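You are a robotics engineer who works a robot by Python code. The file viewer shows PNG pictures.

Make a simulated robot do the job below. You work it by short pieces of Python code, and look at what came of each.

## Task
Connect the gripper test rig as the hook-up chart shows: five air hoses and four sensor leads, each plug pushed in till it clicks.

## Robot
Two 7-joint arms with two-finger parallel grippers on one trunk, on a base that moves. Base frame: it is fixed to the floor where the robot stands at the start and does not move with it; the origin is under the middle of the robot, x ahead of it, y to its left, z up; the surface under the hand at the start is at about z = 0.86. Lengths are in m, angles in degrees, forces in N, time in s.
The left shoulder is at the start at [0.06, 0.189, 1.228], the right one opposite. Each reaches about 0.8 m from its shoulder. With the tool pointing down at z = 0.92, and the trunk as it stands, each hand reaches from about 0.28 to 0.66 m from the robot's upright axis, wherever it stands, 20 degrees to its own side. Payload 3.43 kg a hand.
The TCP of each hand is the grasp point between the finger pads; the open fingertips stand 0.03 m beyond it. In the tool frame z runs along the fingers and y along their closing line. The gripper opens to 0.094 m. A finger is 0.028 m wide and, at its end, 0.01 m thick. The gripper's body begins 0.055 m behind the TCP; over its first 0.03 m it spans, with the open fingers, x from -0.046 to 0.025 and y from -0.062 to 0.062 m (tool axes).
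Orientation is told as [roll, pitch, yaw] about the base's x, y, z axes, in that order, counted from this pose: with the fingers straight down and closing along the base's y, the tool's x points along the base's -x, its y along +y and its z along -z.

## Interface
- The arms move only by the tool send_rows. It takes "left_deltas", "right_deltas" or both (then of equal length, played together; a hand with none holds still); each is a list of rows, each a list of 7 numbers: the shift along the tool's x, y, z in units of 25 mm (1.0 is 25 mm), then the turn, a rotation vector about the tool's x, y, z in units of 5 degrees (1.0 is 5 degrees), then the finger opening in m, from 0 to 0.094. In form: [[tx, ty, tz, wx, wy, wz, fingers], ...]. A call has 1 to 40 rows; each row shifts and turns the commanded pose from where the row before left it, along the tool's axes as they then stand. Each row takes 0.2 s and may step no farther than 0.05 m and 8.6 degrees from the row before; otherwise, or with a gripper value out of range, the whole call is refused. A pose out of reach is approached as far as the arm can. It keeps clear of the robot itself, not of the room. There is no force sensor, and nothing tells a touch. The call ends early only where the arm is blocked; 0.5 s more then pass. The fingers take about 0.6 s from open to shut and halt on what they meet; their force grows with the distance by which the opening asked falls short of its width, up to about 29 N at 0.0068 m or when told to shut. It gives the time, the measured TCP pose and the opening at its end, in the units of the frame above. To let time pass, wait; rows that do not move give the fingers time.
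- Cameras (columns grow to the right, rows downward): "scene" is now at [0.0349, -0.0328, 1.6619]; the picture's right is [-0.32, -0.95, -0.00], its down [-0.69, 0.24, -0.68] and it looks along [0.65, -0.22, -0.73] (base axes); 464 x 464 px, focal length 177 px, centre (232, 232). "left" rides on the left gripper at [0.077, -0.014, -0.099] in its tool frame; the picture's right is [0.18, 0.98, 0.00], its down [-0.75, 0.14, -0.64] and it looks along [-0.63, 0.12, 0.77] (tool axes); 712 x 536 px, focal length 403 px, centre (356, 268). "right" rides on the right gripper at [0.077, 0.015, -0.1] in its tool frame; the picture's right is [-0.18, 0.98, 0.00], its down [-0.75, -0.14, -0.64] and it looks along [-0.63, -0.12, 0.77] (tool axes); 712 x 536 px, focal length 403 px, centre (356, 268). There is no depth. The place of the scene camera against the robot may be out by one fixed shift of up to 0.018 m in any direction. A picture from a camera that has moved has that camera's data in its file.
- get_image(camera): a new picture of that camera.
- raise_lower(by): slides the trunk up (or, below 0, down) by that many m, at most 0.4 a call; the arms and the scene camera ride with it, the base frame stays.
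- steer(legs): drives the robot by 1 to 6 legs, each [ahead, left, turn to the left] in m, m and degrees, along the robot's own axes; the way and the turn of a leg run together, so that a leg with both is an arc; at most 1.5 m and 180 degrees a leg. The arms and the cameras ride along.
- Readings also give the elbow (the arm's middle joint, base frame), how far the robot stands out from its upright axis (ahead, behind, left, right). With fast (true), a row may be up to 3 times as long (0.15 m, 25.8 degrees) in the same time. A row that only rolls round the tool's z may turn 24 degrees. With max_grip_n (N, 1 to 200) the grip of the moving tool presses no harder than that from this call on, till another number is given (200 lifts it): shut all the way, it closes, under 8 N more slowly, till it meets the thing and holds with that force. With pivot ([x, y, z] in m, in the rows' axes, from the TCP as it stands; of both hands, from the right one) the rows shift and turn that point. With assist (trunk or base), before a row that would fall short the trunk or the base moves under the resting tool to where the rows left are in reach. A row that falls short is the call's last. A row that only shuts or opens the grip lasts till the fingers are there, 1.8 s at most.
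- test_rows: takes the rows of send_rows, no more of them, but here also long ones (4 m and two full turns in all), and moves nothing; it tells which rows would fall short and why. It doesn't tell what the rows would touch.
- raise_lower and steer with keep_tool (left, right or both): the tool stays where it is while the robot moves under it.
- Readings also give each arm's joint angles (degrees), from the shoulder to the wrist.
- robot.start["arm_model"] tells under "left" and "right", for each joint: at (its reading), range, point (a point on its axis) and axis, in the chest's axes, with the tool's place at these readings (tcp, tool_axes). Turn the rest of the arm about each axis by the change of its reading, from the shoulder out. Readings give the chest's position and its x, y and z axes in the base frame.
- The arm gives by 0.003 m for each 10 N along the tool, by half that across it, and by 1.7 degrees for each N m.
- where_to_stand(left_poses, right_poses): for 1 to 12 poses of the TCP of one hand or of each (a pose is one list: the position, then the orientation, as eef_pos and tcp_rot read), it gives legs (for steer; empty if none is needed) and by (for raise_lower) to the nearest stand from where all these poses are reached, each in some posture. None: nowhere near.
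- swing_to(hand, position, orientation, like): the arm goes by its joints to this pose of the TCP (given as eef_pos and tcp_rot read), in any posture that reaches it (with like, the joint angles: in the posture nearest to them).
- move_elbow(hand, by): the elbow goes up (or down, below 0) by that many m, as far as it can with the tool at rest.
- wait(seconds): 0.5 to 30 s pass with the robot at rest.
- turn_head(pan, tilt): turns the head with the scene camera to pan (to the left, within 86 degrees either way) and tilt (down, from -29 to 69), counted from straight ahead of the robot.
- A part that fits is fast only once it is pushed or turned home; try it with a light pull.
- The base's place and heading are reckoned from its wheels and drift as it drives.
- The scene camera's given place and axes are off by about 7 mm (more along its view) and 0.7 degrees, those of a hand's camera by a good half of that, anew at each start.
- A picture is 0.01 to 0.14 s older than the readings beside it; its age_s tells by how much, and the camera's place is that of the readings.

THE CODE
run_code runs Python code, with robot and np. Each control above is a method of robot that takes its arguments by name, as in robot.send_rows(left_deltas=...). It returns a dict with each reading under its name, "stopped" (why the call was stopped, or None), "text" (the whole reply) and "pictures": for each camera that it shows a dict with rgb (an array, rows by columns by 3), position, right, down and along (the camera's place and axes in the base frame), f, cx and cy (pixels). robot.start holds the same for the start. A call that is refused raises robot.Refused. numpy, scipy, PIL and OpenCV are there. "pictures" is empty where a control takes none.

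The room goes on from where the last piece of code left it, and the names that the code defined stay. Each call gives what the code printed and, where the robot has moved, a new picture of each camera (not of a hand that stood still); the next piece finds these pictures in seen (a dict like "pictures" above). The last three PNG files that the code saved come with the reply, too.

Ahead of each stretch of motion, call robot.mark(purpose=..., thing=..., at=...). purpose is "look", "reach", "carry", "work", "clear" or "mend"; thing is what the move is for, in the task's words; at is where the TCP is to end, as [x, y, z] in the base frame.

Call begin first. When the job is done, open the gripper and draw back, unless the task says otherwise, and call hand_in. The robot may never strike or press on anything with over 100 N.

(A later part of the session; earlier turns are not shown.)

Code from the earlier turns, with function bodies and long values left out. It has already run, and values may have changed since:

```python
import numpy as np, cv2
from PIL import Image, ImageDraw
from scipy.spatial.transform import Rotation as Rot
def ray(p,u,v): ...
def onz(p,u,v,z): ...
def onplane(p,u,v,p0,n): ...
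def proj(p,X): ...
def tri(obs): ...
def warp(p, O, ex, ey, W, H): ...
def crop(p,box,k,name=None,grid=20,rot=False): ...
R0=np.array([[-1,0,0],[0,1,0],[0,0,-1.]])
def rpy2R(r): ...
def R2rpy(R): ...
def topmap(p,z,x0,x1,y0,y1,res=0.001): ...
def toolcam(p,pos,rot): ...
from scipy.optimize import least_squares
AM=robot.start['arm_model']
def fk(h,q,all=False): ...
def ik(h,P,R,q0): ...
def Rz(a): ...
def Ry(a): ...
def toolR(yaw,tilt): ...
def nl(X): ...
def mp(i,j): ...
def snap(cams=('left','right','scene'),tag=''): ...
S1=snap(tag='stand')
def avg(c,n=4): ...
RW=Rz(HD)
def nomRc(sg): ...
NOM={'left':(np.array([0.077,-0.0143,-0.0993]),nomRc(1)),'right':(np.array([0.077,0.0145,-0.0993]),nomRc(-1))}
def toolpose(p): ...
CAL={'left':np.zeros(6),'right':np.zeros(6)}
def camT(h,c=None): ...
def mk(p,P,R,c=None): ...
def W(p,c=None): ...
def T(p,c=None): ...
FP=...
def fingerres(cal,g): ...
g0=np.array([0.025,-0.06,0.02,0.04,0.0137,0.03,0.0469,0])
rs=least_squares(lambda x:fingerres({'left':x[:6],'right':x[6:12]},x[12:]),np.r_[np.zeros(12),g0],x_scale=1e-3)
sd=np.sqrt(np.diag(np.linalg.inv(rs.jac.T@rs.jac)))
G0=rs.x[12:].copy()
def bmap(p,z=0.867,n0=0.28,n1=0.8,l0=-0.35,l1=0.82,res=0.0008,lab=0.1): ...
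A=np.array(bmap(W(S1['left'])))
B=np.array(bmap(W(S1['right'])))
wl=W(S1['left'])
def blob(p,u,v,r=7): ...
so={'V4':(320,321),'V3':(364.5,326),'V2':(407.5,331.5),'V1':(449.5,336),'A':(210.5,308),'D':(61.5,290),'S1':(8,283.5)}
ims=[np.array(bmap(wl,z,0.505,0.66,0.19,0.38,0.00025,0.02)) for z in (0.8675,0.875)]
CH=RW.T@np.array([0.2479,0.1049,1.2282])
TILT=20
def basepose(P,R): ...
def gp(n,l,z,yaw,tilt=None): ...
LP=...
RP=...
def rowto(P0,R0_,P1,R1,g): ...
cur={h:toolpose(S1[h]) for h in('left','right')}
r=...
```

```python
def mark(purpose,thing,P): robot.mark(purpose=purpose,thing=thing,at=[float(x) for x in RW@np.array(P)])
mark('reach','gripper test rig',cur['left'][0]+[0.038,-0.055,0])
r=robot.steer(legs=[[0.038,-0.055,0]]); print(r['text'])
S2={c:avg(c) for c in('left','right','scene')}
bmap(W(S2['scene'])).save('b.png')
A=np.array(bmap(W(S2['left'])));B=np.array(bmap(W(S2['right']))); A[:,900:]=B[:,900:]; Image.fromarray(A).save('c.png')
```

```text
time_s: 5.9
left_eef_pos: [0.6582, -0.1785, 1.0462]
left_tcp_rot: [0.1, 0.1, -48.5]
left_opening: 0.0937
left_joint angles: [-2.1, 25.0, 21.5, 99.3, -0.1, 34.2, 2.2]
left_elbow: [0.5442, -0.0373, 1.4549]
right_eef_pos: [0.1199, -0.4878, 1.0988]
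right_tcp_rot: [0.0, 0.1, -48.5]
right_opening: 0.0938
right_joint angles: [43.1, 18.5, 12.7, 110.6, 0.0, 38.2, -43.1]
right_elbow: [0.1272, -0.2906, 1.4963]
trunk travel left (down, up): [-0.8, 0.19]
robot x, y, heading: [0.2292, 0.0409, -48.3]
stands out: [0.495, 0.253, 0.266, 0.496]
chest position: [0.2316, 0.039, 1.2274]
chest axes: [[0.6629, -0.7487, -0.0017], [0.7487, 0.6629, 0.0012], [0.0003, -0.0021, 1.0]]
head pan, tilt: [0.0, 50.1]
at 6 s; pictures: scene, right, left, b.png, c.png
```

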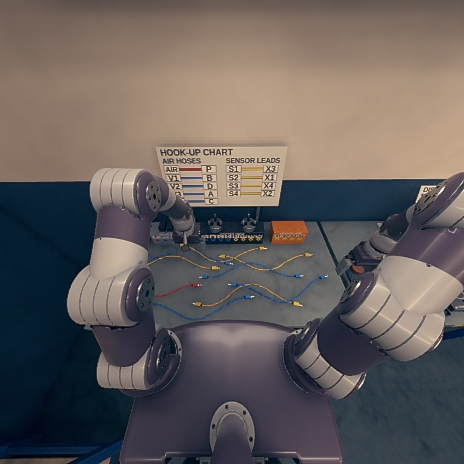

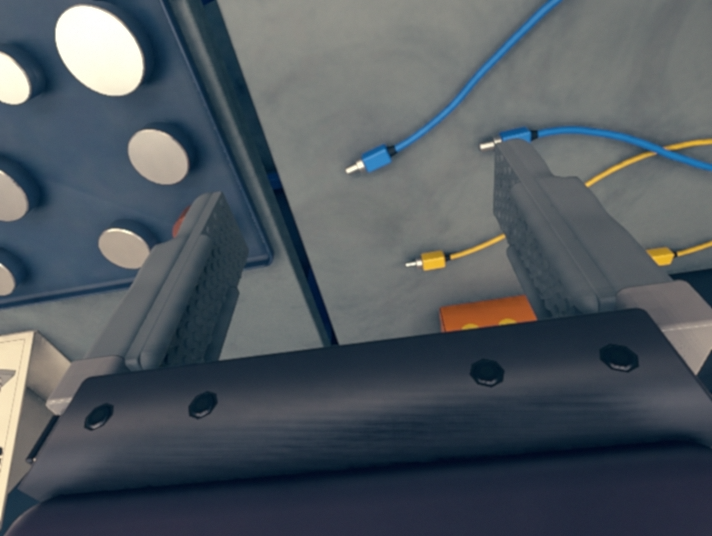

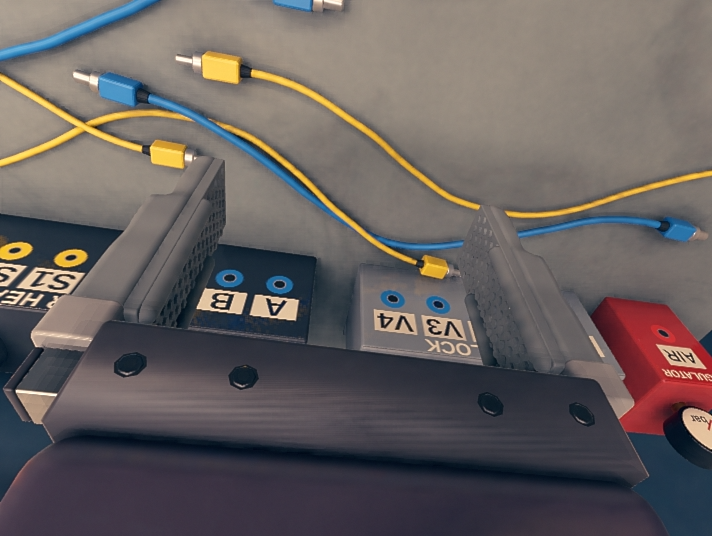

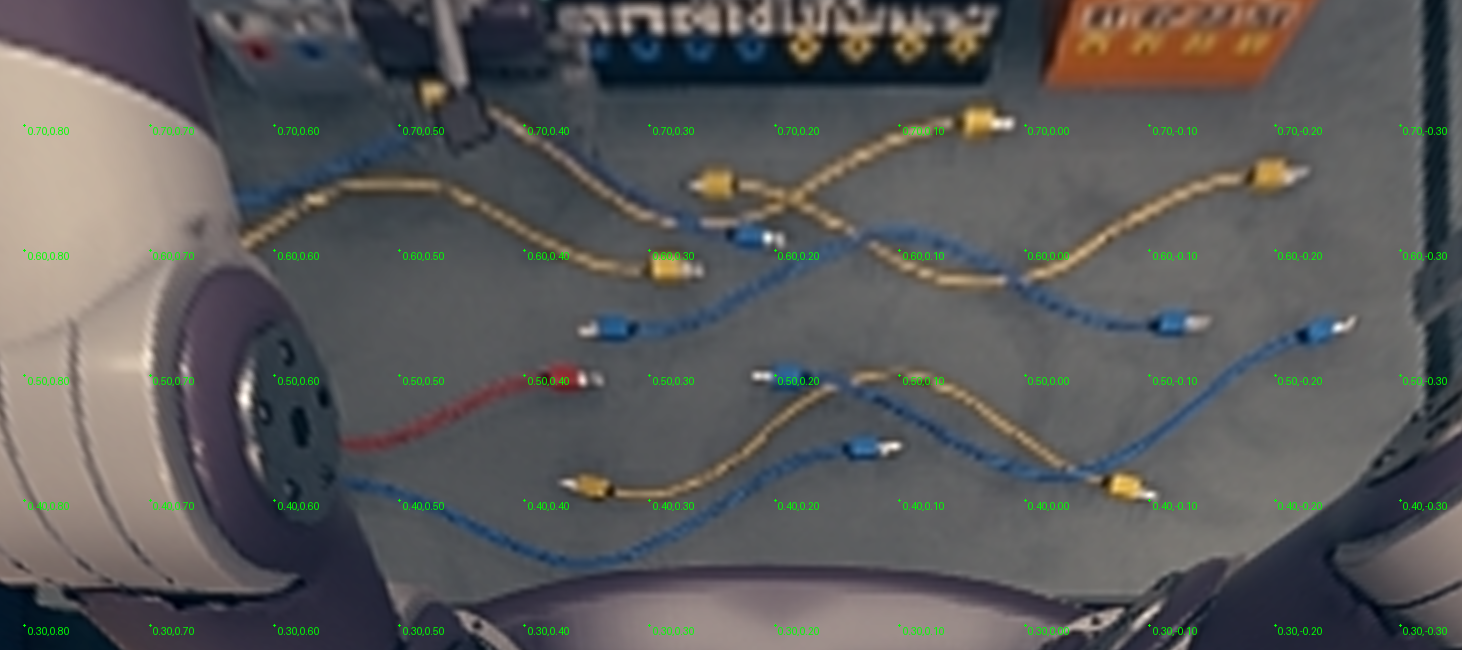

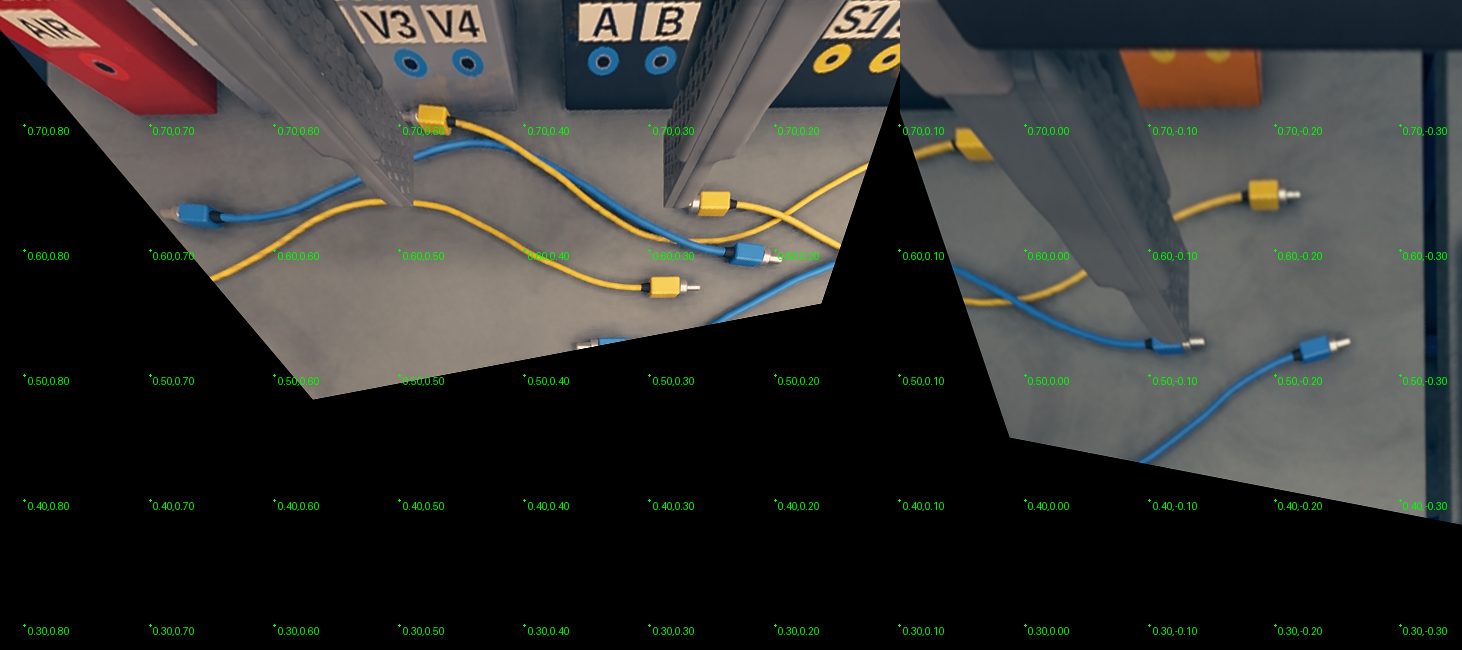

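```python
mot = r'''
from scipy.spatial.transform import Slerp
from scipy.interpolate import PchipInterpolator
HANDS=('left','right')
GRIP={'left':0.0937,'right':0.0938}
LAST={}
def pose(h): 
    p=robot.get_image(camera=h)['pictures'][h]; p=dict(p); p['cam']=h
    return toolpose(p)
def rdpose(r,h): return RW.T@np.array(r[h+'_eef_pos']),RW.T@rpy2R(r[h+'_tcp_rot'])
def ytr(R):
    # yaw, tilt, roll of a tool orientation
    y,p,r_=Rot.from_matrix(R@R0.T).as_euler('ZYX',degrees=True); return np.array([y,-p,r_])
def Rytr(a): return Rot.from_euler('ZYX',[a[0],-a[1],a[2]],degrees=True).as_matrix()@R0
CT=np.array([-0.0002,0,0.0289])   # plug centre in the tool frame (nominal)
def st(h):
    P,R=pose(h); return np.r_[P+R@CT,ytr(R),GRIP[h]]
def s2p(s):
    R=Rytr(s[3:6]); return s[:3]-R@CT,R
def S(n,l,z,yaw,g,tilt=None,roll=0): return np.array([n,l,z,yaw,TILT if tilt is None else tilt,roll,g],float)
def plan(way,v=0.035,w=7.5,nmin=1,start=None,ease=True):
    # way: hand -> list of states (same count for both hands); smooth path through them
    way={h:np.array([(start or {}).get(h) if start and h in start else st(h)]+list(x)) for h,x in way.items()}
    K=len(next(iter(way.values())))
    vs=np.broadcast_to(v,(K-1,))
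    d=np.array([max(max(np.linalg.norm(x[i+1,:3]-x[i,:3])/vs[i],np.linalg.norm(x[i+1,3:6]-x[i,3:6])/w,0.3) for x in way.values()) for i in range(K-1)])
    t=np.r_[0,np.cumsum(d)]
    f={h:PchipInterpolator(t,x) for h,x in way.items()}
    n=max(nmin,int(np.ceil(t[-1]))+(1 if ease and t[-1]>2 else 0))
    while True:
        wt=np.ones(n)
        if ease and n>=4: wt[0]=wt[-1]=0.45
        tt=np.r_[0,np.cumsum(wt)]/wt.sum()*t[-1]
        rows={};ok=True;ss={}
        for h in way:
            s_=f[h](tt); ss[h]=s_; pp=[s2p(x) for x in s_]
            rows[h]=[rowto(*pp[i],*pp[i+1],float(np.clip(s_[i+1,6],0,0.094))) for i in range(n)]
            a=np.array(rows[h])
            if np.linalg.norm(a[:,:3],axis=1).max()>1.95 or np.linalg.norm(a[:,3:6],axis=1).max()>1.7: ok=False
        if ok: return rows,ss
        n+=1
def send(rows,**kw):
    r=robot.send_rows(**{h+'_deltas':x for h,x in rows.items()},**kw)
    for h,x in rows.items(): GRIP[h]=x[-1][6]
    LAST['r']=r
    if r['stopped']: print('STOPPED',r['stopped'])
    return r
def test(rows):
    r=robot.test_rows(**{h+'_deltas':x for h,x in rows.items()}); return r['text']
def go(way,purpose,thing,v=0.035,w=7.5,nmin=1,check=True,start=None,**kw):
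    rows,ss=plan(way,v,w,nmin,start)
    n=len(next(iter(rows.values())))
    if check:
        t=test({h:x[:40] for h,x in rows.items()})
        if 'fall short' in t: raise RuntimeError(t)
    h0=next(iter(way)); mark(purpose,thing,s2p(ss[h0][-1])[0])
    for i in range(0,n,40):
        r=send({h:x[i:i+40] for h,x in rows.items()},**kw)
        if r['stopped']: break
    for h in way:
        s_=st(h); print(h,n,'rows t=%.1f'%r['time_s'],'at',np.round(s_[:3],4),np.round(s_[3:6],1),'err mm',np.round((s_[:3]-ss[h][-1][:3])*1000,1),'open',r[h+'_opening'])
    return r
PIC=[]
def shot(h,tag='',n=3):
    p=avg(h,n); p['tag']=tag; PIC.append(p); p['id']=len(PIC)-1; return p
'''
open('m.py','w').write(mot); exec(mot)
for h in HANDS: S2[h]['tag']='stand2'; PIC.append(S2[h]); S2[h]['id']=len(PIC)-1
print(st('left'),st('right'))
way={'left':[S(0.637,0.249,0.935,90,0.045)],'right':[S(0.645,-0.19,0.935,-90,0.045)]}
rows,ss=plan(way); print(len(rows['left']),test(rows))
r=go(way,'reach','sensor lead plugs'); print(r['text'])
a=shot('left','hoverY3');b=shot('right','hoverY3')
```

```text
[ 0.5716  0.3739  1.0167 -0.1301 -0.0715  0.1065  0.0937] [ 0.4424 -0.2335  1.071  -0.1879 -0.1933 -0.0157  0.0938]
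14 every row is in reach
left 14 rows t=9.9 at [0.6382 0.2489 0.934 ] [90.2 20.  -0.3] err mm [ 1.2 -0.1 -1. ] open 0.045
right 14 rows t=9.9 at [ 0.6464 -0.1896  0.9348] [-90.3  20.    0.3] err mm [ 1.4  0.4 -0.2] open 0.0454
time_s: 9.9
left_eef_pos: [0.6025, -0.3161, 0.9627]
left_tcp_rot: [-0.2, -20.0, 41.9]
left_opening: 0.045
left_joint angles: [-25.8, 54.2, 19.9, 62.9, -22.4, 54.0, 131.2]
left_elbow: [0.4893, -0.1537, 1.3318]
right_eef_pos: [0.295, -0.602, 0.9626]
right_tcp_rot: [0.4, -19.9, -138.6]
right_opening: 0.0454
right_joint angles: [14.5, 49.9, 20.8, 71.5, -33.3, 36.9, 102.3]
right_elbow: [0.2564, -0.3789, 1.3498]
left joints allow a turn about the tool's z of: [300.0, -40.0]
right joints allow a turn about the tool's z of: [70.0, -270.0]
trunk travel left (down, up): [-0.8, 0.19]
robot x, y, heading: [0.2292, 0.0411, -48.3]
stands out: [0.572, 0.253, 0.275, 0.403]
chest position: [0.2324, 0.0399, 1.2272]
chest axes: [[0.663, -0.7486, -0.0024], [0.7486, 0.663, 0.0011], [0.0008, -0.0025, 1.0]]
head pan, tilt: [0.0, 50.1]
at 10 s; pictures: scene, right, left
```

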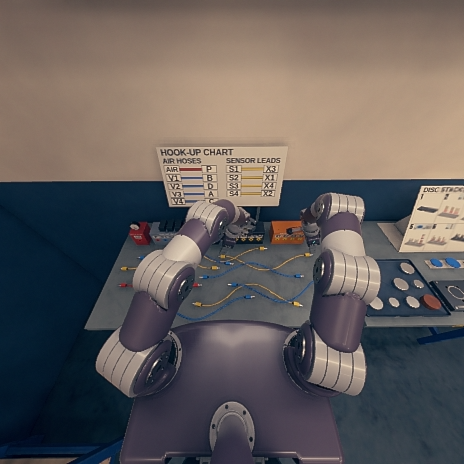

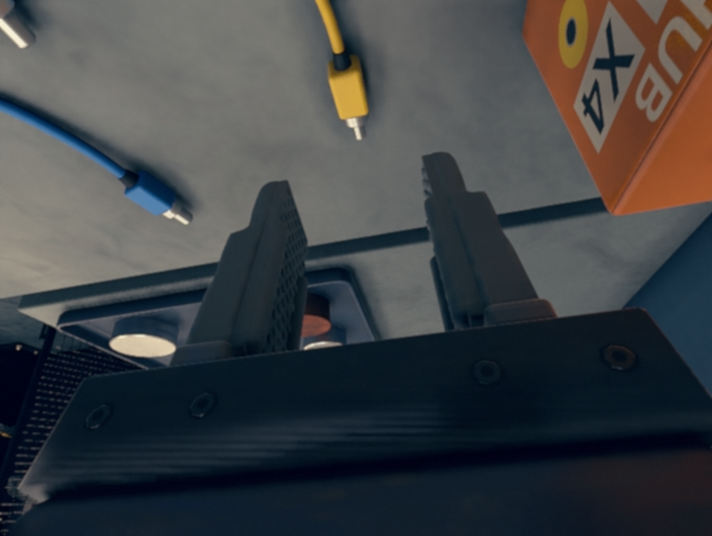

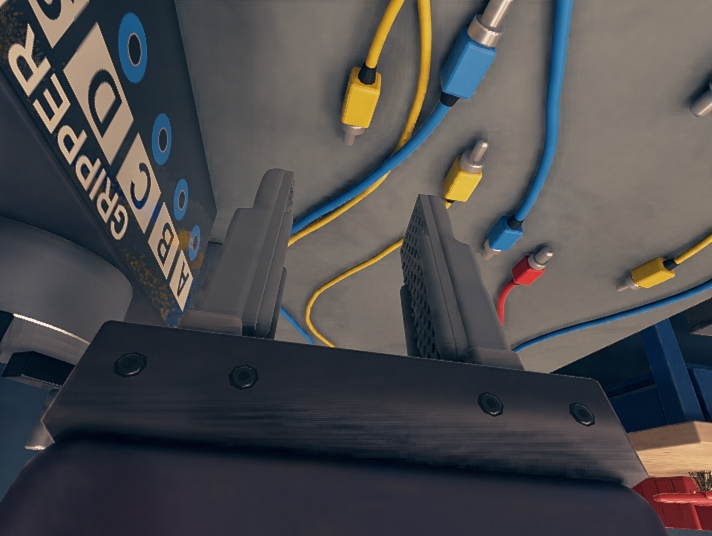

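```python
vis = r'''
from scipy.spatial import ConvexHull
from scipy.ndimage import map_coordinates
def colmap(rgb,c):
    f=rgb.astype(float); r,g,b=f[...,0],f[...,1],f[...,2]
    return {'y':(r+g)/2-b,'b':b-r,'r':r-g}[c]
def samp(M,uv): return map_coordinates(M,[uv[...,1]-.5,uv[...,0]-.5],order=1,mode='nearest')
DIM={'y':[0.022,0.013,0.013],'b':[0.022,0.013,0.013],'r':[0.022,0.013,0.013]}
def plugR(x): return Rot.from_euler('ZYX',[x[3],-x[4],x[5]],degrees=True).as_matrix()
SG=np.array([[a,b,c] for a in(-1,1) for b in(-1,1) for c in(-1,1)])
CHF=0.0007
def corners(x,dim):
    # box with slightly cut edges
    h=np.array(dim)/2; pts=np.concatenate([SG*(h-CHF*(1-np.eye(3)[k])) for k in range(3)])
    return x[:3]+pts@plugR(x).T
def cyl(x,a,b,r):
    t=np.linspace(0,2*np.pi,16,endpoint=False)
    return x[:3]+np.array([[s,r*np.cos(u),r*np.sin(u)] for s in(a,b) for u in t])@plugR(x).T
def sdist(poly,pts):
    eq=ConvexHull(poly).equations; return (pts@eq[:,:2].T+eq[:,2]).max(1)
def edgepts(w,x,c,dim,rng=4,excl=None):
    M=colmap(w['rgb'],c); uv=proj(w,corners(x,dim)); hv=uv[ConvexHull(uv).vertices]; cen=hv.mean(0)
    P=[];Nn=[]
    for i in range(len(hv)):
        a,b=hv[i],hv[(i+1)%len(hv)]; l_=np.linalg.norm(b-a)
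        if l_<4: continue
        n=np.array([b[1]-a[1],a[0]-b[0]])/l_
        if n@(a-cen)<0: n=-n
        for t in np.arange(1,l_-1,1.0): P.append(a+(b-a)*t/l_);Nn.append(n)
    if not P: return np.zeros((0,2))
    P=np.array(P);Nn=np.array(Nn)
    ok=(sdist(proj(w,cyl(x,dim[0]/2,dim[0]/2+0.005,0.0058)),P)>1)&(sdist(proj(w,cyl(x,-dim[0]/2,-dim[0]/2-0.007,0.004)),P)>1)
    ok&=(P[:,0]>3)&(P[:,0]<w['rgb'].shape[1]-3)&(P[:,1]>3)&(P[:,1]<w['rgb'].shape[0]-3)
    out=[]; s=np.arange(-rng,rng+.01,0.25); ref=samp(M,cen[None])[0]
    for p,n in zip(P[ok],Nn[ok]):
        pr=samp(M,p+s[:,None]*n); g=-np.gradient(pr)
        if pr.max()-pr.min()<12: continue
        k=np.argmax(g); lo,hi=max(0,k-8),min(len(s),k+9); ww=np.clip(g[lo:hi],0,None)**2
        if ww.sum()<=0: continue
        out.append(p+n*(ww@s[lo:hi])/ww.sum())
    return np.array(out).reshape(-1,2)
def fitplug(ws,x0,c,free=(0,1,3),fdim=False,rngs=(9,6,4,3,3)):
    x=np.array(x0,float); dim=np.array(DIM[c],float); free=list(free); sc=np.array([1e-3]*3+[1.]*3)
    for rng in rngs:
        E=[edgepts(w,x,c,dim,rng) for w in ws]
        def f(v):
            y=x.copy(); y[free]+=v[:len(free)]*sc[free]; d=dim+(v[len(free):]*1e-3 if fdim else 0)
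            return np.concatenate([sdist(proj(w,corners(y,d)),e) for w,e in zip(ws,E) if len(e)]+[v*0.02])
        r=least_squares(f,np.zeros(len(free)+(3 if fdim else 0)),loss='cauchy',f_scale=max(0.5,rng/4),diff_step=None)
        x[free]+=r.x[:len(free)]*sc[free]
        if fdim: dim+=r.x[len(free):]*1e-3
    return x,dim,float(np.median(abs(r.fun))),[len(e) for e in E]
def drawplug(w,x,c,dim=None,k=5,half=55):
    dim=DIM[c] if dim is None else dim
    cu=proj(w,x[:3]); b=(int(cu[0])-half,int(cu[1])-half,int(cu[0])+half,int(cu[1])+half)
    im=Image.fromarray(((w['rgb']/255.)**0.75*255).astype(np.uint8)).crop(b).resize((2*half*k,)*2,Image.BICUBIC); d=ImageDraw.Draw(im)
    pr=0.0018 if c=='y' else 0.0034
    for pts in (corners(x,dim),cyl(x,dim[0]/2,dim[0]/2+0.005,0.0058),cyl(x,dim[0]/2+.005,dim[0]/2+PINL,pr)):
        uv=proj(w,pts); hv=(uv[ConvexHull(uv).vertices]-b[:2])*k
        d.line([tuple(q) for q in np.vstack([hv,hv[:1]])],fill=(0,255,0))
    return np.array(im)
PINL=0.016
def facemap(w,n,lc,zc,half=0.016,res=0.0002):
    m=int(round(2*half/res)); return warp(w,[n,lc+half-res/2,zc+half-res/2],[0,-res,0],[0,0,-res],m,m)
def findsock(w,X,c,R=0.0102,rng=0.004):
    # outer edge of the coloured ring, on the face plane
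    M=colmap(w['rgb'],c); X=np.array(X,float); t=np.linspace(0,2*np.pi,72,endpoint=False); D=np.stack([0*t,np.cos(t),np.sin(t)],1)
    for it in range(4):
        rg=rng if it<2 else 0.002; s=np.arange(-rg,rg,0.0001); E=[];Gs=[]
        for d in D:
            uv=proj(w,X+(R+s)[:,None]*d)
            if uv.min()<1 or uv[:,0].max()>711 or uv[:,1].max()>535: continue
            g=-np.gradient(samp(M,uv)); k=np.argmax(g); lo,hi=max(0,k-10),k+11; ww=np.clip(g[lo:hi],0,None)**2
            if ww.sum()>0: E.append(X+(R+ww@s[lo:hi]/ww.sum())*d);Gs.append(np.clip(g[lo:hi],0,None).sum())
        if len(E)<25: return None
        E=np.array(E)[:,1:]*1000;Gs=np.array(Gs); E=E[Gs>0.4*np.percentile(Gs,80)]
        r=least_squares(lambda v:np.r_[np.linalg.norm(E-v[:2],axis=1)-v[2],(v[2]-R*1000)*1.0],np.r_[X[1:]*1000,R*1000],loss='cauchy',f_scale=0.4)
        X[1:]=r.x[:2]/1000
    return X,r.x[2],int((abs(r.fun)<0.4).sum())
'''
open('v.py','w').write(vis); exec(vis)
SOCK={'AIR':0.697,'P':0.597,'V1':0.557,'V2':0.517,'V3':0.477,'V4':0.437,'A':0.340,'B':0.300,'C':0.260,'D':0.220,'S1':0.180,'S2':0.140,'S3':0.100,'S4':0.060,'X1':-0.042,'X2':-0.082,'X3':-0.122,'X4':-0.162}
SOCK={k:np.array([0.718,v,0.90]) for k,v in SOCK.items()}
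scol=lambda k:'r' if k in('AIR','P') else 'y' if k[0] in 'SX' else 'b'
for p,ks in((PIC[0],['V3','V4','A','B','S1','S2']),(PIC[2],['A','B','C','D']),(PIC[3],['X4'])):
    for k in ks: print(p['id'],k,findsock(W(p),SOCK[k],scol(k)))
ims=[]
for nm,c,x0,ids in(('Y3l','y',[0.638,0.249,0.8665,90,0,0],(0,2)),('B1r','b',[0.598,0.221,0.8665,-93,0,0],(0,2)),('Y1r','y',[0.571,0.289,0.8665,-90,0,0],(0,2)),('Y3r','y',[0.645,-0.19,0.8665,-90,0,0],(1,3)),('B4r','b',[0.523,-0.232,0.8665,-75,0,0],(1,3))):
    ws=[W(PIC[i]) for i in ids]
    for w in ws: print('  single',fitplug([w],x0,c)[0])
    x,dim,e,ne=fitplug(ws,x0,c,free=(0,1,2,3),fdim=True); print(nm,x,dim,e,ne)
    ims.append(np.vstack([drawplug(w,x,c,dim,3) for w in ws]))
Image.fromarray(np.hstack(ims)).save('a.png')
```

```text
0 V3 (array([0.718 , 0.4757, 0.9009]), np.float64(10.42828469532247), 60)
0 V4 (array([0.718 , 0.4355, 0.9014]), np.float64(10.377950999110768), 66)
0 A (array([0.718 , 0.3406, 0.9026]), np.float64(10.631988646370365), 70)
0 B (array([0.718 , 0.3006, 0.903 ]), np.float64(10.518286761501736), 71)
0 S1 (array([0.718 , 0.1822, 0.9044]), np.float64(10.480554511646565), 66)
0 S2 (array([0.718 , 0.143 , 0.9048]), np.float64(10.460459508819424), 45)
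2 A (array([0.718 , 0.3378, 0.9028]), np.float64(10.650753381682618), 31)
2 B (array([0.718 , 0.2974, 0.9034]), np.float64(10.470864730325532), 58)
2 C (array([0.718 , 0.2575, 0.9042]), np.float64(10.412220777054843), 71)
2 D (array([0.718 , 0.2181, 0.9048]), np.float64(10.338547610416839), 73)
3 X4 (array([ 0.718 , -0.1642,  0.8969]), np.float64(11.375483303853928), 14)
  single [ 0.6375  0.2497  0.8665 89.2346  0.      0.    ]
  single [ 0.6387  0.2478  0.8665 87.8226  0.      0.    ]
Y3l [ 0.6385  0.2488  0.8646 88.1008  0.      0.    ] [0.0214 0.0132 0.0133] 0.2262222503245397 [66, 105]
  single [  0.5967   0.2234   0.8665 -97.4504   0.       0.    ]
  single [  0.5986   0.2214   0.8665 -95.1226   0.       0.    ]
B1r [  0.596    0.2254   0.8643 -95.0411   0.       0.    ] [0.0227 0.0128 0.0048] 0.11271499426507603 [42, 101]
  single [  0.5707   0.2891   0.8665 -89.3149   0.       0.    ]
  single [  0.5735   0.2857   0.8665 -89.8925   0.       0.    ]
Y1r [  0.5718   0.2887   0.8629 -89.4951   0.       0.    ] [0.0223 0.0132 0.014 ] 0.08995914971498564 [76, 81]
  single [  0.6444  -0.1908   0.8665 -88.1705   0.       0.    ]
  single [  0.6458  -0.192    0.8665 -88.7229   0.       0.    ]
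Y3r [  0.6457  -0.1949   0.8651 -89.2556   0.       0.    ] [0.0265 0.0132 0.013 ] 0.167604102498899 [45, 122]
  single [  0.5206  -0.2314   0.8665 -74.0368   0.       0.    ]
  single [  0.5233  -0.2321   0.8665 -74.0529   0.       0.    ]
B4r [  0.522   -0.2336   0.8649 -74.2739   0.       0.    ] [0.0223 0.0129 0.0138] 0.08572347426748195 [52, 90]
at 10 s; pictures: a.png
```

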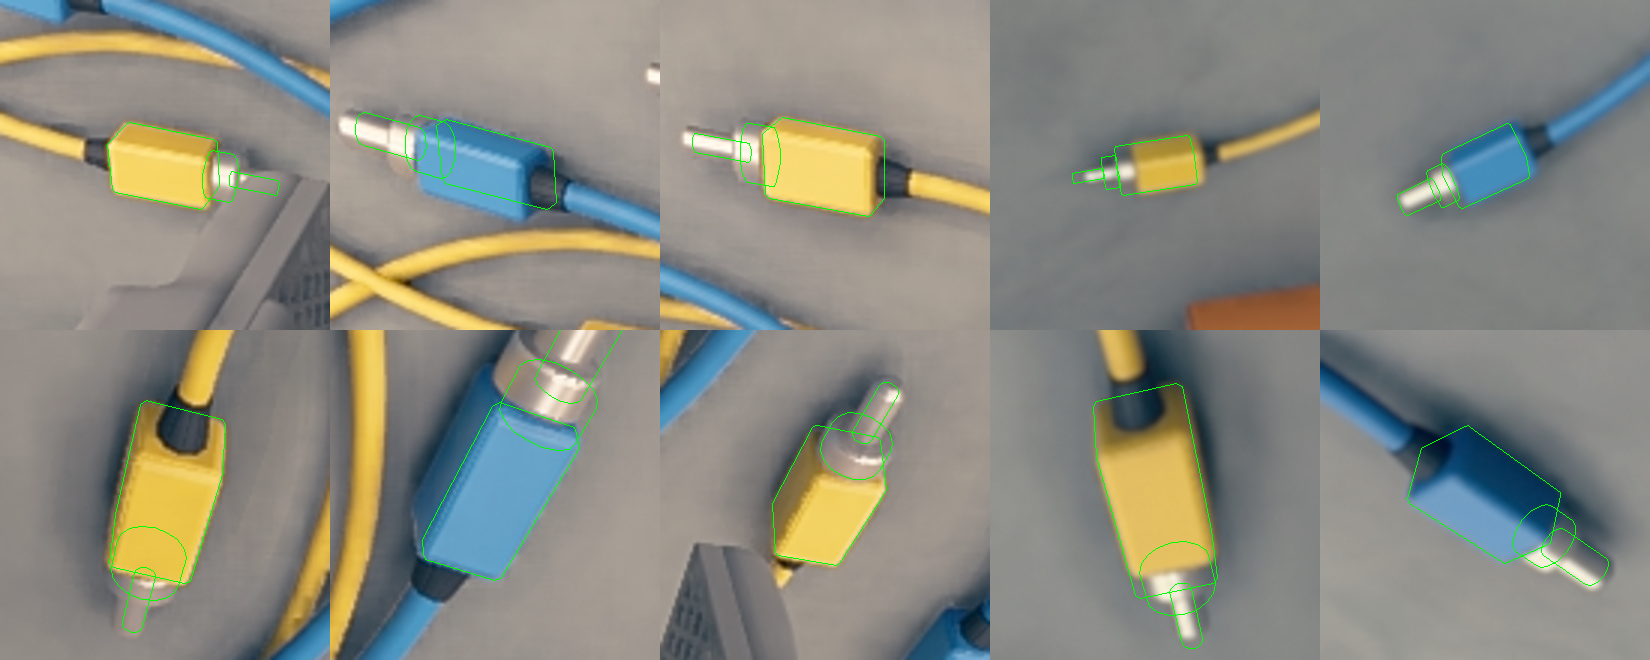

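```python
ba = r'''
OBS=[]   # (pic id, name, u, v, sigma)
BOX={'AIR':('AIR',0)}
for i,k in enumerate(['P','V1','V2','V3','V4']): BOX[k]=('V',-0.04*i)
for i,k in enumerate(['A','B','C','D','S1','S2','S3','S4']): BOX[k]=('F',-0.04*i)
for i,k in enumerate(['X1','X2','X3','X4']): BOX[k]=('X',-0.04*i)
RIG=dict(phi=0.,n0=0.719,zt=0.859,zs=0.900,AIR=0.697,V=0.597,F=0.340,X=-0.042,dAIR=0.,dV=0.,dF=0.,dX=0.,sl=0.,sn=0.)
LM={}
def sockX(k,g=None):
    g=g or RIG; b,o=BOX[k]; l=g[b]+o
    return np.array([g['n0']+g['d'+b]+g['phi']*(l-0.25),l,g['zs']+g['sl']*(l-0.25)])
def tablez(n,l,g=None):
    g=g or RIG; return g['zt']+g['sl']*(l-0.25)+g['sn']*(n-0.72)
def addsock(p,ks,minn=45,rng=0.004):
    global OBS
    w=W(p)
    for k in ks:
        f=findsock(w,sockX(k),scol(k),0.0105,rng)
        if f is None or f[2]<minn or abs(f[1]-10.5)>0.5: print(' skip',p['id'],k,f); continue
        u,v=proj(w,f[0]); OBS=[o for o in OBS if o[:2]!=(p['id'],k)]+[(p['id'],k,u,v,0.3 if f[2]>55 else 0.6)]
def addplug(p,nm,c,x0):
    global OBS
    w=W(p); x0=np.array(x0,float); x0[2]=tablez(*x0[:2])+0.0065
    x,_,e,ne=fitplug([w],x0,c); u,v=proj(w,x[:3])
    OBS=[o for o in OBS if o[:2]!=(p['id'],nm)]+[(p['id'],nm,u,v,0.5)]; LM.setdefault(nm,x[:2].copy())
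    return x,e,ne
DP={}
def adjpose(p,d):
    P,R=toolpose(p); return P+d[:3],Rot.from_rotvec(d[3:]).as_matrix()@R
def BA(sp=0.0004,sr=0.07,verbose=True):
    global G0
    ids=sorted({o[0] for o in OBS}); rk=list(RIG); lk=list(LM); TP={i:toolpose(PIC[i]) for i in ids}
    x0=np.r_[CAL['left'],CAL['right'],G0,[RIG[k] for k in rk],np.ravel([LM[k] for k in lk]),np.ravel([DP.get(i,np.zeros(6)) for i in ids])]
    a=20+len(rk); b=a+2*len(lk)
    byid={i:[o for o in OBS if o[0]==i] for i in ids}
    def f(x):
        cal={'left':x[:6],'right':x[6:12]}; g=dict(zip(rk,x[20:a])); lm=dict(zip(lk,x[a:b].reshape(-1,2))); dp=x[b:].reshape(-1,6); out=[]
        for j,i in enumerate(ids):
            p=PIC[i]; w=mk(p,TP[i][0]+dp[j,:3],Rot.from_rotvec(dp[j,3:]).as_matrix()@TP[i][1],cal[p['cam']])
            X=np.array([sockX(o[1],g) if o[1] in BOX else np.r_[lm[o[1]],tablez(*lm[o[1]],g)+0.0065] for o in byid[i]])
            O=np.array([o[2:] for o in byid[i]]); out.append(((proj(w,X)-O[:,:2])/O[:,2:]).ravel())
        out.append(fingerres(cal,x[12:20])); out.append((dp/np.array([sp]*3+[np.radians(sr)]*3)).ravel())
        out.append([g['d'+k]/0.0005 for k in('AIR','V','F','X')]+[g['sl']/0.001,g['sn']/0.001,(g['zs']-g['zt']-0.04)/0.003,(g['AIR']-0.697)/0.02,(g['X']+0.042)/0.02])
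        return np.concatenate(out)
    r=least_squares(f,x0,x_scale=1e-3,loss='soft_l1',f_scale=2,max_nfev=15); x=r.x
    sd=np.sqrt(np.diag(np.linalg.pinv(r.jac.T@r.jac)))
    CAL['left']=x[:6].copy();CAL['right']=x[6:12].copy();G0=x[12:20].copy();RIG.update(zip(rk,map(float,x[20:a])));LM.update(zip(lk,x[a:b].reshape(-1,2)));DP.update(zip(ids,x[b:].reshape(-1,6)))
    no=2*len(OBS)
    print('rms obs %.2f'%np.sqrt(np.mean(r.fun[:no]**2)),'max %.1f'%abs(r.fun[:no]).max(),'cost %.1f'%(2*r.cost),'dof',len(r.fun)-len(x))
    if verbose:
        print('calL',x[:6]*1000,sd[:6]*1000);print('calR',x[6:12]*1000,sd[6:12]*1000)
        print({k:(round(RIG[k],4),round(float(s),4)) for k,s in zip(rk,sd[20:a])})
        for i in ids[-6:]: print(' pic',i,PIC[i]['cam'],np.round(DP[i][:3]*1000,2),np.round(np.degrees(DP[i][3:]),2))
    return r
def WA(p): return mk(p,*adjpose(p,DP.get(p['id'],np.zeros(6))))
'''
open('b.py','w').write(ba); exec(ba)
addsock(PIC[0],['V3','V4','A','B','S1','S2']); addsock(PIC[2],['A','B','C','D'],30,0.006)
print(findsock(W(PIC[3]),[0.720,-0.164,0.901],'y',0.0105,0.008))
addsock(PIC[3],['X4'],30,0.008)
for nm,c,x0,ids in(('Y3l','y',[0.638,0.249,0,88,0,0],(0,2)),('B1r','b',[0.598,0.222,0,-96,0,0],(0,2)),('Y1r','y',[0.571,0.288,0,-90,0,0],(0,2)),('Y3r','y',[0.645,-0.191,0,-89,0,0],(1,3)),('B4r','b',[0.522,-0.232,0,-74,0,0],(1,3))):
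    for i in ids: print(nm,i,addplug(PIC[i],nm,c,x0))
r=BA()
print(LM)
```

```text
skip 0 S2 (array([0.719 , 0.142 , 0.9038]), np.float64(10.524316309277332), 44)
(array([ 0.72  , -0.1598,  0.9067]), np.float64(10.157766525989814), 51)
 skip 3 X4 (array([ 0.719 , -0.1711,  0.8991]), np.float64(11.616088915511595), 19)
Y3l 0 (array([ 0.638 ,  0.2492,  0.8655, 89.214 ,  0.    ,  0.    ]), 0.2621110168513212, [66])
Y3l 2 (array([ 0.6386,  0.2485,  0.8655, 87.7231,  0.    ,  0.    ]), 0.332770685475964, [104])
B1r 0 (array([  0.5971,   0.223 ,   0.8655, -97.5553,   0.    ,   0.    ]), 0.2509846387870951, [79])
B1r 2 (array([  0.5983,   0.2221,   0.8655, -95.1093,   0.    ,   0.    ]), 0.5041768528528223, [127])
Y1r 0 (array([  0.571 ,   0.2888,   0.8655, -89.3365,   0.    ,   0.    ]), 0.32870140104980905, [75])
Y1r 2 (array([  0.573 ,   0.2867,   0.8655, -90.1514,   0.    ,   0.    ]), 0.2389735833697273, [78])
Y3r 1 (array([  0.6453,  -0.1908,   0.8655, -88.1908,   0.    ,   0.    ]), 0.1098446682603651, [41])
Y3r 3 (array([  0.6457,  -0.1926,   0.8655, -88.58  ,   0.    ,   0.    ]), 0.24619870136558575, [111])
B4r 1 (array([  0.521 ,  -0.2314,   0.8655, -74.0661,   0.    ,   0.    ]), 0.12940394199955563, [50])
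B4r 3 (array([  0.5225,  -0.233 ,   0.8655, -73.6797,   0.    ,   0.    ]), 0.3263853929669267, [89])
rms obs 0.33 max 1.1 cost 24.5 dof 53
calL [ 4.5835  0.0816 -2.3215 -1.5918  4.1386 -6.2485] [0.495  0.2978 0.8034 1.2068 2.3463 1.8141]
calR [-3.1393 -2.195   2.8423 -1.9103  0.0456  4.8114] [0.4783 0.2507 0.7956 1.1466 2.3455 1.6569]
{'phi': (-0.0108, 0.0026), 'n0': (0.7198, 0.0006), 'zt': (0.8579, 0.0009), 'zs': (0.9015, 0.0009), 'AIR': (0.697, 0.02), 'V': (0.596, 0.0006), 'F': (0.3408, 0.0005), 'X': (-0.042, 0.02), 'dAIR': (-0.0, 0.0005), 'dV': (0.0, 0.0004), 'dF': (-0.0, 0.0004), 'dX': (-0.0, 0.0005), 'sl': (-0.0004, 0.0009), 'sn': (0.0003, 0.001)}
 pic 0 left [ 0.07  0.01 -0.25] [0.01 0.01 0.01]
 pic 1 right [ 0.08 -0.31  0.02] [-0.04 -0.01 -0.02]
 pic 2 left [-0.07 -0.01  0.41] [ 0.01  0.01 -0.  ]
 pic 3 right [-0.08  0.31 -0.15] [ 0.02  0.   -0.01]
{'Y3l': array([0.6384, 0.2495]), 'B1r': array([0.5976, 0.2228]), 'Y1r': array([0.5715, 0.2886]), 'Y3r': array([ 0.6454, -0.1925]), 'B4r': array([ 0.5212, -0.2328])}
at 10 s; pictures: none, as the robot has not moved
```

```python
addsock(PIC[3],['X4'],30,0.004) if False else None
r=go({'left':[S(0.6394,0.2495,0.886,88.5,0.024)],'right':[S(0.6454,-0.1925,0.886,-88.5,0.024)]},'reach','sensor lead plugs',v=0.02)
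print(r['text'])
a=shot('left','lowY3');b=shot('right','lowY3')
print(addplug(a,'Y3l','y',[0.6384,0.2495,0,88,0,0]),addplug(b,'Y3r','y',[0.6454,-0.1925,0,-88.5,0,0]))
for h in HANDS: print(rdpose(r,h)[0]-pose(h)[0])
```

```text
left 4 rows t=11.2 at [0.638  0.2495 0.8872] [88.3 19.8  0.3] err mm [-1.4  0.   1.2] open 0.0238
right 4 rows t=11.2 at [ 0.6446 -0.1914  0.8863] [-88.3  20.1  -0.1] err mm [-0.8  1.1  0.3] open 0.0247
time_s: 11.2
left_eef_pos: [0.602, -0.3165, 0.9147]
left_tcp_rot: [0.2, -19.7, 39.9]
left_opening: 0.0238
left_joint angles: [-25.8, 60.8, 20.4, 58.9, -23.4, 50.8, 131.0]
left_elbow: [0.4914, -0.1694, 1.2907]
right_eef_pos: [0.2915, -0.6039, 0.914]
right_tcp_rot: [-0.1, -20.2, -136.6]
right_opening: 0.0247
right_joint angles: [14.9, 56.4, 22.3, 67.2, -36.7, 33.6, 104.2]
right_elbow: [0.2585, -0.3923, 1.3144]
left joints allow a turn about the tool's z of: [300.0, -40.0]
right joints allow a turn about the tool's z of: [70.0, -280.0]
trunk travel left (down, up): [-0.8, 0.19]
robot x, y, heading: [0.2292, 0.0411, -48.3]
stands out: [0.572, 0.253, 0.275, 0.406]
chest position: [0.2325, 0.04, 1.2272]
chest axes: [[0.663, -0.7486, -0.0024], [0.7486, 0.663, 0.001], [0.0009, -0.0024, 1.0]]
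head pan, tilt: [0.1, 50.1]
(array([ 0.6376,  0.2506,  0.8644, 87.5665,  0.    ,  0.    ]), 0.325382640300127, [109]) (array([  0.6449,  -0.1915,   0.8646, -87.9453,   0.    ,   0.    ]), 0.48160823451453894, [123])
[-0.001  -0.0006  0.0003]
[ 0.0005 -0.0028  0.0006]
at 11 s; pictures: scene, right, left
```

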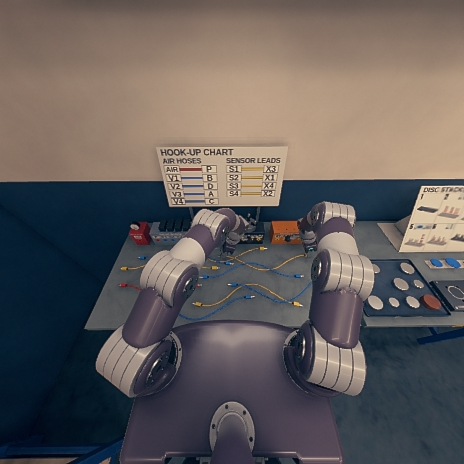

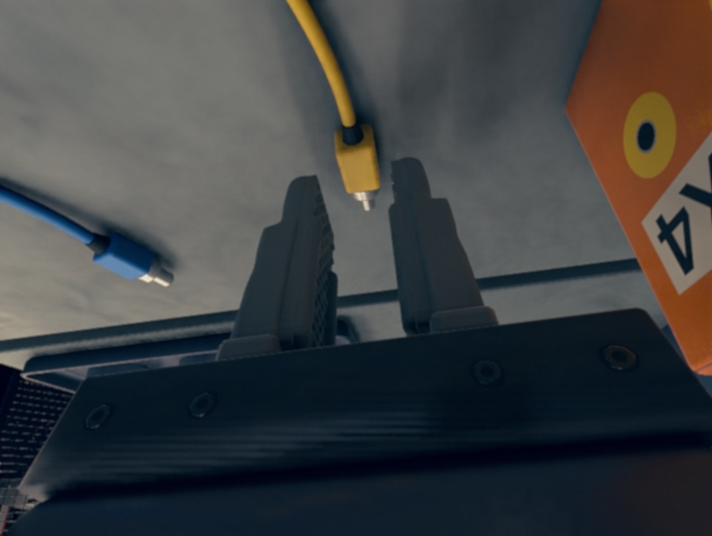

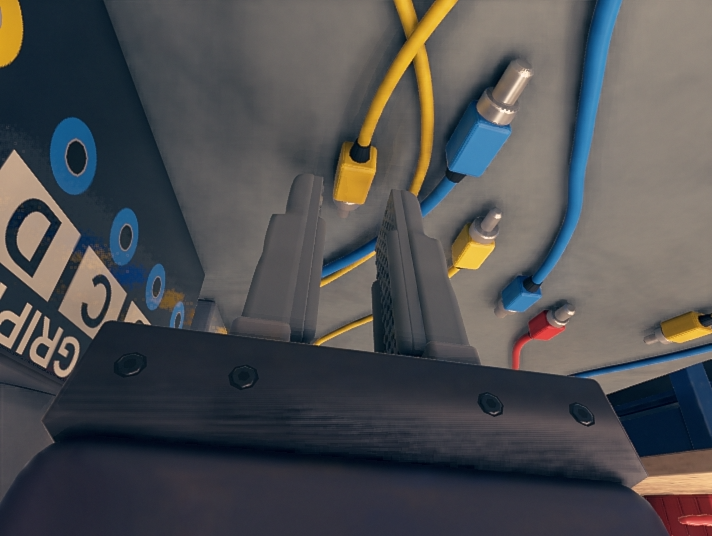

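```python
def H(P,R): M=np.eye(4);M[:3,:3]=R;M[:3,3]=P;return M
def uH(M): return M[:3,3].copy(),M[:3,:3].copy()
inv=np.linalg.inv
tg={'left':[S(0.637,0.249,0.935,90,0.045),S(0.6394,0.2495,0.886,88.5,0.024)],'right':[S(0.645,-0.19,0.935,-90,0.045),S(0.6454,-0.1925,0.886,-88.5,0.024)]}
rd={'left':[([0.6582,-0.1785,1.0462],[0.1,0.1,-48.5]),([0.6025,-0.3161,0.9627],[-0.2,-20.0,41.9]),([0.602,-0.3165,0.9147],[0.2,-19.7,39.9])],
    'right':[([0.1199,-0.4878,1.0988],[0,0.1,-48.5]),([0.295,-0.602,0.9626],[0.4,-19.9,-138.6]),([0.2915,-0.6039,0.914],[-0.1,-20.2,-136.6])]}
jq={'left':[[-2.1,25.0,21.5,99.3,-0.1,34.2,2.2],[-25.8,54.2,19.9,62.9,-22.4,54.0,131.2],[-25.8,60.8,20.4,58.9,-23.4,50.8,131.0]],'right':[[43.1,18.5,12.7,110.6,0.0,38.2,-43.1],[14.5,49.9,20.8,71.5,-33.3,36.9,102.3],[14.9,56.4,22.3,67.2,-36.7,33.6,104.2]]}
chs=[([0.2316,0.039,1.2274],[[0.6629,-0.7487,-0.0017],[0.7487,0.6629,0.0012],[0.0003,-0.0021,1.0]]),([0.2324,0.0399,1.2272],[[0.663,-0.7486,-0.0024],[0.7486,0.663,0.0011],[0.0008,-0.0025,1.0]]),([0.2325,0.04,1.2272],[[0.663,-0.7486,-0.0024],[0.7486,0.663,0.001],[0.0009,-0.0024,1.0]])]
def dif(A,B): return np.r_[(A[0]-B[0])*1000,np.degrees(Rot.from_matrix(A[1]@B[1].T).as_rotvec())].round(2)
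def jpose(h,q,cp,ca):
    P,R=fk(h,q); C=np.array(ca).T; return RW.T@(np.array(cp)+C@P),RW.T@C@R
CMD={}
for j,h in enumerate(HANDS):
    M=H(*toolpose(PIC[j])); 
    for k in range(3):
        p=PIC[2*k+j]; p['cmd']=uH(M)
        e=(RW.T@np.array(rd[h][k][0]),RW.T@rpy2R(rd[h][k][1])); p['eef']=e; p['jp']=jpose(h,jq[h][k],*chs[k])
        print(h,k,'cam',dif(toolpose(p),uH(M)),'eef',dif(e,uH(M)),'fk',dif(p['jp'],uH(M)))
        if k<2: M=M@inv(H(*toolpose(p)))@H(*s2p(tg[h][k]))
    CMD[h]=M
```

```text
left 0 cam [0. 0. 0. 0. 0. 0.] eef [-0.33 -1.11  0.57 -0.01  0.03 -0.07] fk [-1.19 -0.53  0.91 -0.03 -0.05 -0.03]
left 1 cam [ 1.08 -0.06 -0.95 -0.01 -0.26  0.1 ] eef [-0.19  0.64  0.61  0.   -0.19  0.13] fk [-2.76  1.47  1.18 -0.03 -0.22  0.17]
left 2 cam [-0.04  0.04  0.32 -0.18 -0.01  0.03] eef [-1.06 -0.57  0.66 -0.31 -0.06 -0.13] fk [-2.51  0.34  2.37 -0.23 -0.15  0.  ]
right 0 cam [0. 0. 0. 0. 0. 0.] eef [ 1.67 -1.53 -1.14  0.02 -0.09 -0.01] fk [ 0.11 -0.37 -0.11  0.04 -0.18  0.02]
right 1 cam [ 1.29  0.43 -0.16  0.01 -0.33 -0.21] eef [ 0.72 -0.28  0.51  0.1  -0.38 -0.16] fk [-0.87  1.28  1.84 -0.01 -0.43 -0.13]
right 2 cam [ 0.71  1.55  0.15 -0.09 -0.27 -0.05] eef [ 1.23 -1.22  0.74 -0.2  -0.24 -0.05] fk [-0.55  0.81  1.8  -0.18 -0.33 -0.16]
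at 11 s; pictures: none, as the robot has not moved
```

```python
mot2 = r'''
def app(A,d): return A[0]+d[:3],Rot.from_rotvec(d[3:]).as_matrix()@A[1]
def dv(A,B): return np.r_[A[0]-B[0],Rot.from_matrix(A[1]@B[1].T).as_rotvec()]
def est(h): return app(uH(CMD[h]),OFF[h])
def st(h):
    P,R=est(h); return np.r_[P+R@CT,ytr(R),GRIP[h]]
def campose(p):
    Rc=np.stack([p['right'],p['down'],p['along']],1); U,_,Vt=np.linalg.svd(Rc); Rc=U@Vt
    t,Rn=NOM[p['cam']]; R=Rc@Rn.T; P=np.array(p['position'])-R@t
    return RW.T@P,RW.T@R
def toolpose(p): return p['pose'] if 'pose' in p else campose(p)
def measured(h,r):
    p=dict(robot.get_image(camera=h)['pictures'][h]); p['cam']=h; c=uH(CMD[h])
    return (dv(campose(p),c)+dv(rdpose(r,h),c))/2
DEV={}
def send(rows,upd=0.35,**kw):
    r=robot.send_rows(**{h+'_deltas':x for h,x in rows.items()},**kw)
    LAST['r']=r
    for h,x in rows.items():
        GRIP[h]=x[-1][6]
        for q in x: CMD[h]=CMD[h]@H(np.array(q[:3])*0.025,Rot.from_rotvec(np.radians(np.array(q[3:6])*5)).as_matrix())
        m=measured(h,r); DEV[h]=m-OFF[h]
        if r['stopped']:
            CMD[h]=H(*app(app(uH(CMD[h]),m),-OFF[h]))
        elif np.linalg.norm(DEV[h][:3])<0.003: OFF[h]=OFF[h]+upd*DEV[h]
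    if r['stopped']: print('STOPPED',r['stopped'],r['text'])
    return r
def go(way,purpose,thing,v=0.035,w=7.5,nmin=1,check=True,start=None,hold=0,**kw):
    rows,ss=plan(way,v,w,nmin,start)
    for h in rows: rows[h]+=[[0,0,0,0,0,0,rows[h][-1][6]]]*hold
    n=len(next(iter(rows.values())))
    if check:
        t=test({h:x[:40] for h,x in rows.items()})
        if 'fall short' in t: raise RuntimeError(t)
    h0=next(iter(way)); mark(purpose,thing,s2p(ss[h0][-1])[0])
    for i in range(0,n,40):
        r=send({h:x[i:i+40] for h,x in rows.items()},**kw)
        if r['stopped']: break
    for h in way:
        s_=st(h); print(h,n,'rows t=%.1f'%r['time_s'],'at',np.round(s_[:3],4),np.round(s_[3:6],1),'dev',np.round(DEV[h][:3]*1000,1),np.round(np.degrees(DEV[h][3:]),1),'open',r[h+'_opening'])
    return r
def shot(h,tag='',n=3):
    p=avg(h,n); p['tag']=tag; PIC.append(p); p['id']=len(PIC)-1; p['cmd']=uH(CMD[h]); p['pose']=est(h); p['open']=LAST['r'][h+'_opening']; return p
'''
open('m2.py','w').write(mot2); exec(mot2)
OFF={}
for j,h in enumerate(HANDS):
    d=[(dv(campose(PIC[2*k+j]),PIC[2*k+j]['cmd'])+dv(PIC[2*k+j]['eef'],PIC[2*k+j]['cmd']))/2 for k in range(3)]
    o=(d[1]+d[2])*0.4+d[0]*0.2; OFF[h]=o; print(h,o*1000)
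    PIC[j]['pose']=app(PIC[j]['cmd'],0.6*d[0]+0.4*o)
    for k in (1,2): PIC[2*k+j]['pose']=app(PIC[2*k+j]['cmd'],0.25*d[k]+0.75*o)
DP.clear()
addsock(PIC[4],['B','C','D'],40,0.004)
print(findsock(W(PIC[5]),[0.722,-0.16,0.904],'y',0.0105,0.005))
print(addplug(PIC[4],'B1r','b',[0.5976,0.2228,0,-95,0,0]),addplug(PIC[4],'Y1r','y',[0.5715,0.2886,0,-90,0,0]),addplug(PIC[5],'B4r','b',[0.5212,-0.2328,0,-74,0,0]))
RIG['X']=-0.04
r=BA()
for i in (3,5): print(findsock(W(PIC[i]),sockX('X4'),'y',0.0105,0.005),sockX('X4'))
Image.fromarray(np.hstack([facemap(W(PIC[i]),*sockX('X4'),0.03) for i in(3,5)]+[facemap(W(PIC[i]),*sockX('D'),0.03) for i in(2,4)])).save('a.png')
```

```text
left [-0.0745 -0.1008  0.1846 -1.7751 -1.7551  0.3121]
right [ 0.9556 -0.0575  0.1353 -0.5879 -4.3864 -1.6823]
(array([ 0.722 , -0.1632,  0.9026]), np.float64(10.542507206309619), 73)
(array([  0.5967,   0.2242,   0.8644, -95.8626,   0.    ,   0.    ]), 0.7913018160373326, [134]) (array([  0.571 ,   0.2893,   0.8643, -91.6737,   0.    ,   0.    ]), 0.4090892529759458, [82]) (array([  0.5208,  -0.2336,   0.8646, -72.3717,   0.    ,   0.    ]), 0.4168476703103181, [100])
rms obs 0.36 max 1.1 cost 28.0 dof 69
calL [ 4.9206  0.047  -2.7605 -1.6213  4.5741 -6.1717] [0.4322 0.2906 0.7952 1.1653 1.8735 1.768 ]
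calR [-2.8224 -2.2541  2.3954 -2.5213  0.7773  3.811 ] [0.4263 0.2425 0.7888 1.1094 1.9957 1.5931]
{'phi': (-0.0109, 0.0024), 'n0': (0.7191, 0.0005), 'zt': (0.8588, 0.0008), 'zs': (0.9023, 0.0008), 'AIR': (0.697, 0.02), 'V': (0.5955, 0.0005), 'F': (0.3405, 0.0005), 'X': (-0.042, 0.02), 'dAIR': (0.0, 0.0005), 'dV': (0.0, 0.0004), 'dF': (-0.0, 0.0004), 'dX': (0.0, 0.0005), 'sl': (-0.0004, 0.0008), 'sn': (0.0003, 0.001)}
 pic 0 left [-0.03  0.14 -0.26] [0.03 0.02 0.  ]
 pic 1 right [-0.03 -0.13 -0.06] [-0.02  0.01 -0.  ]
 pic 2 left [0.22 0.19 0.17] [ 0.02 -0.02  0.  ]
 pic 3 right [ 0.01  0.26 -0.17] [ 0.02 -0.01 -0.01]
 pic 4 left [-0.19 -0.35  0.15] [ 0.01  0.03 -0.01]
 pic 5 right [ 0.02 -0.12  0.17] [-0.01  0.01  0.  ]
(array([ 0.7235, -0.1646,  0.9   ]), np.float64(10.813732450884796), 51) [ 0.7235 -0.162   0.9025]
(array([ 0.7235, -0.1644,  0.9012]), np.float64(10.76535217234085), 73) [ 0.7235 -0.162   0.9025]
at 11 s; pictures: a.png
```

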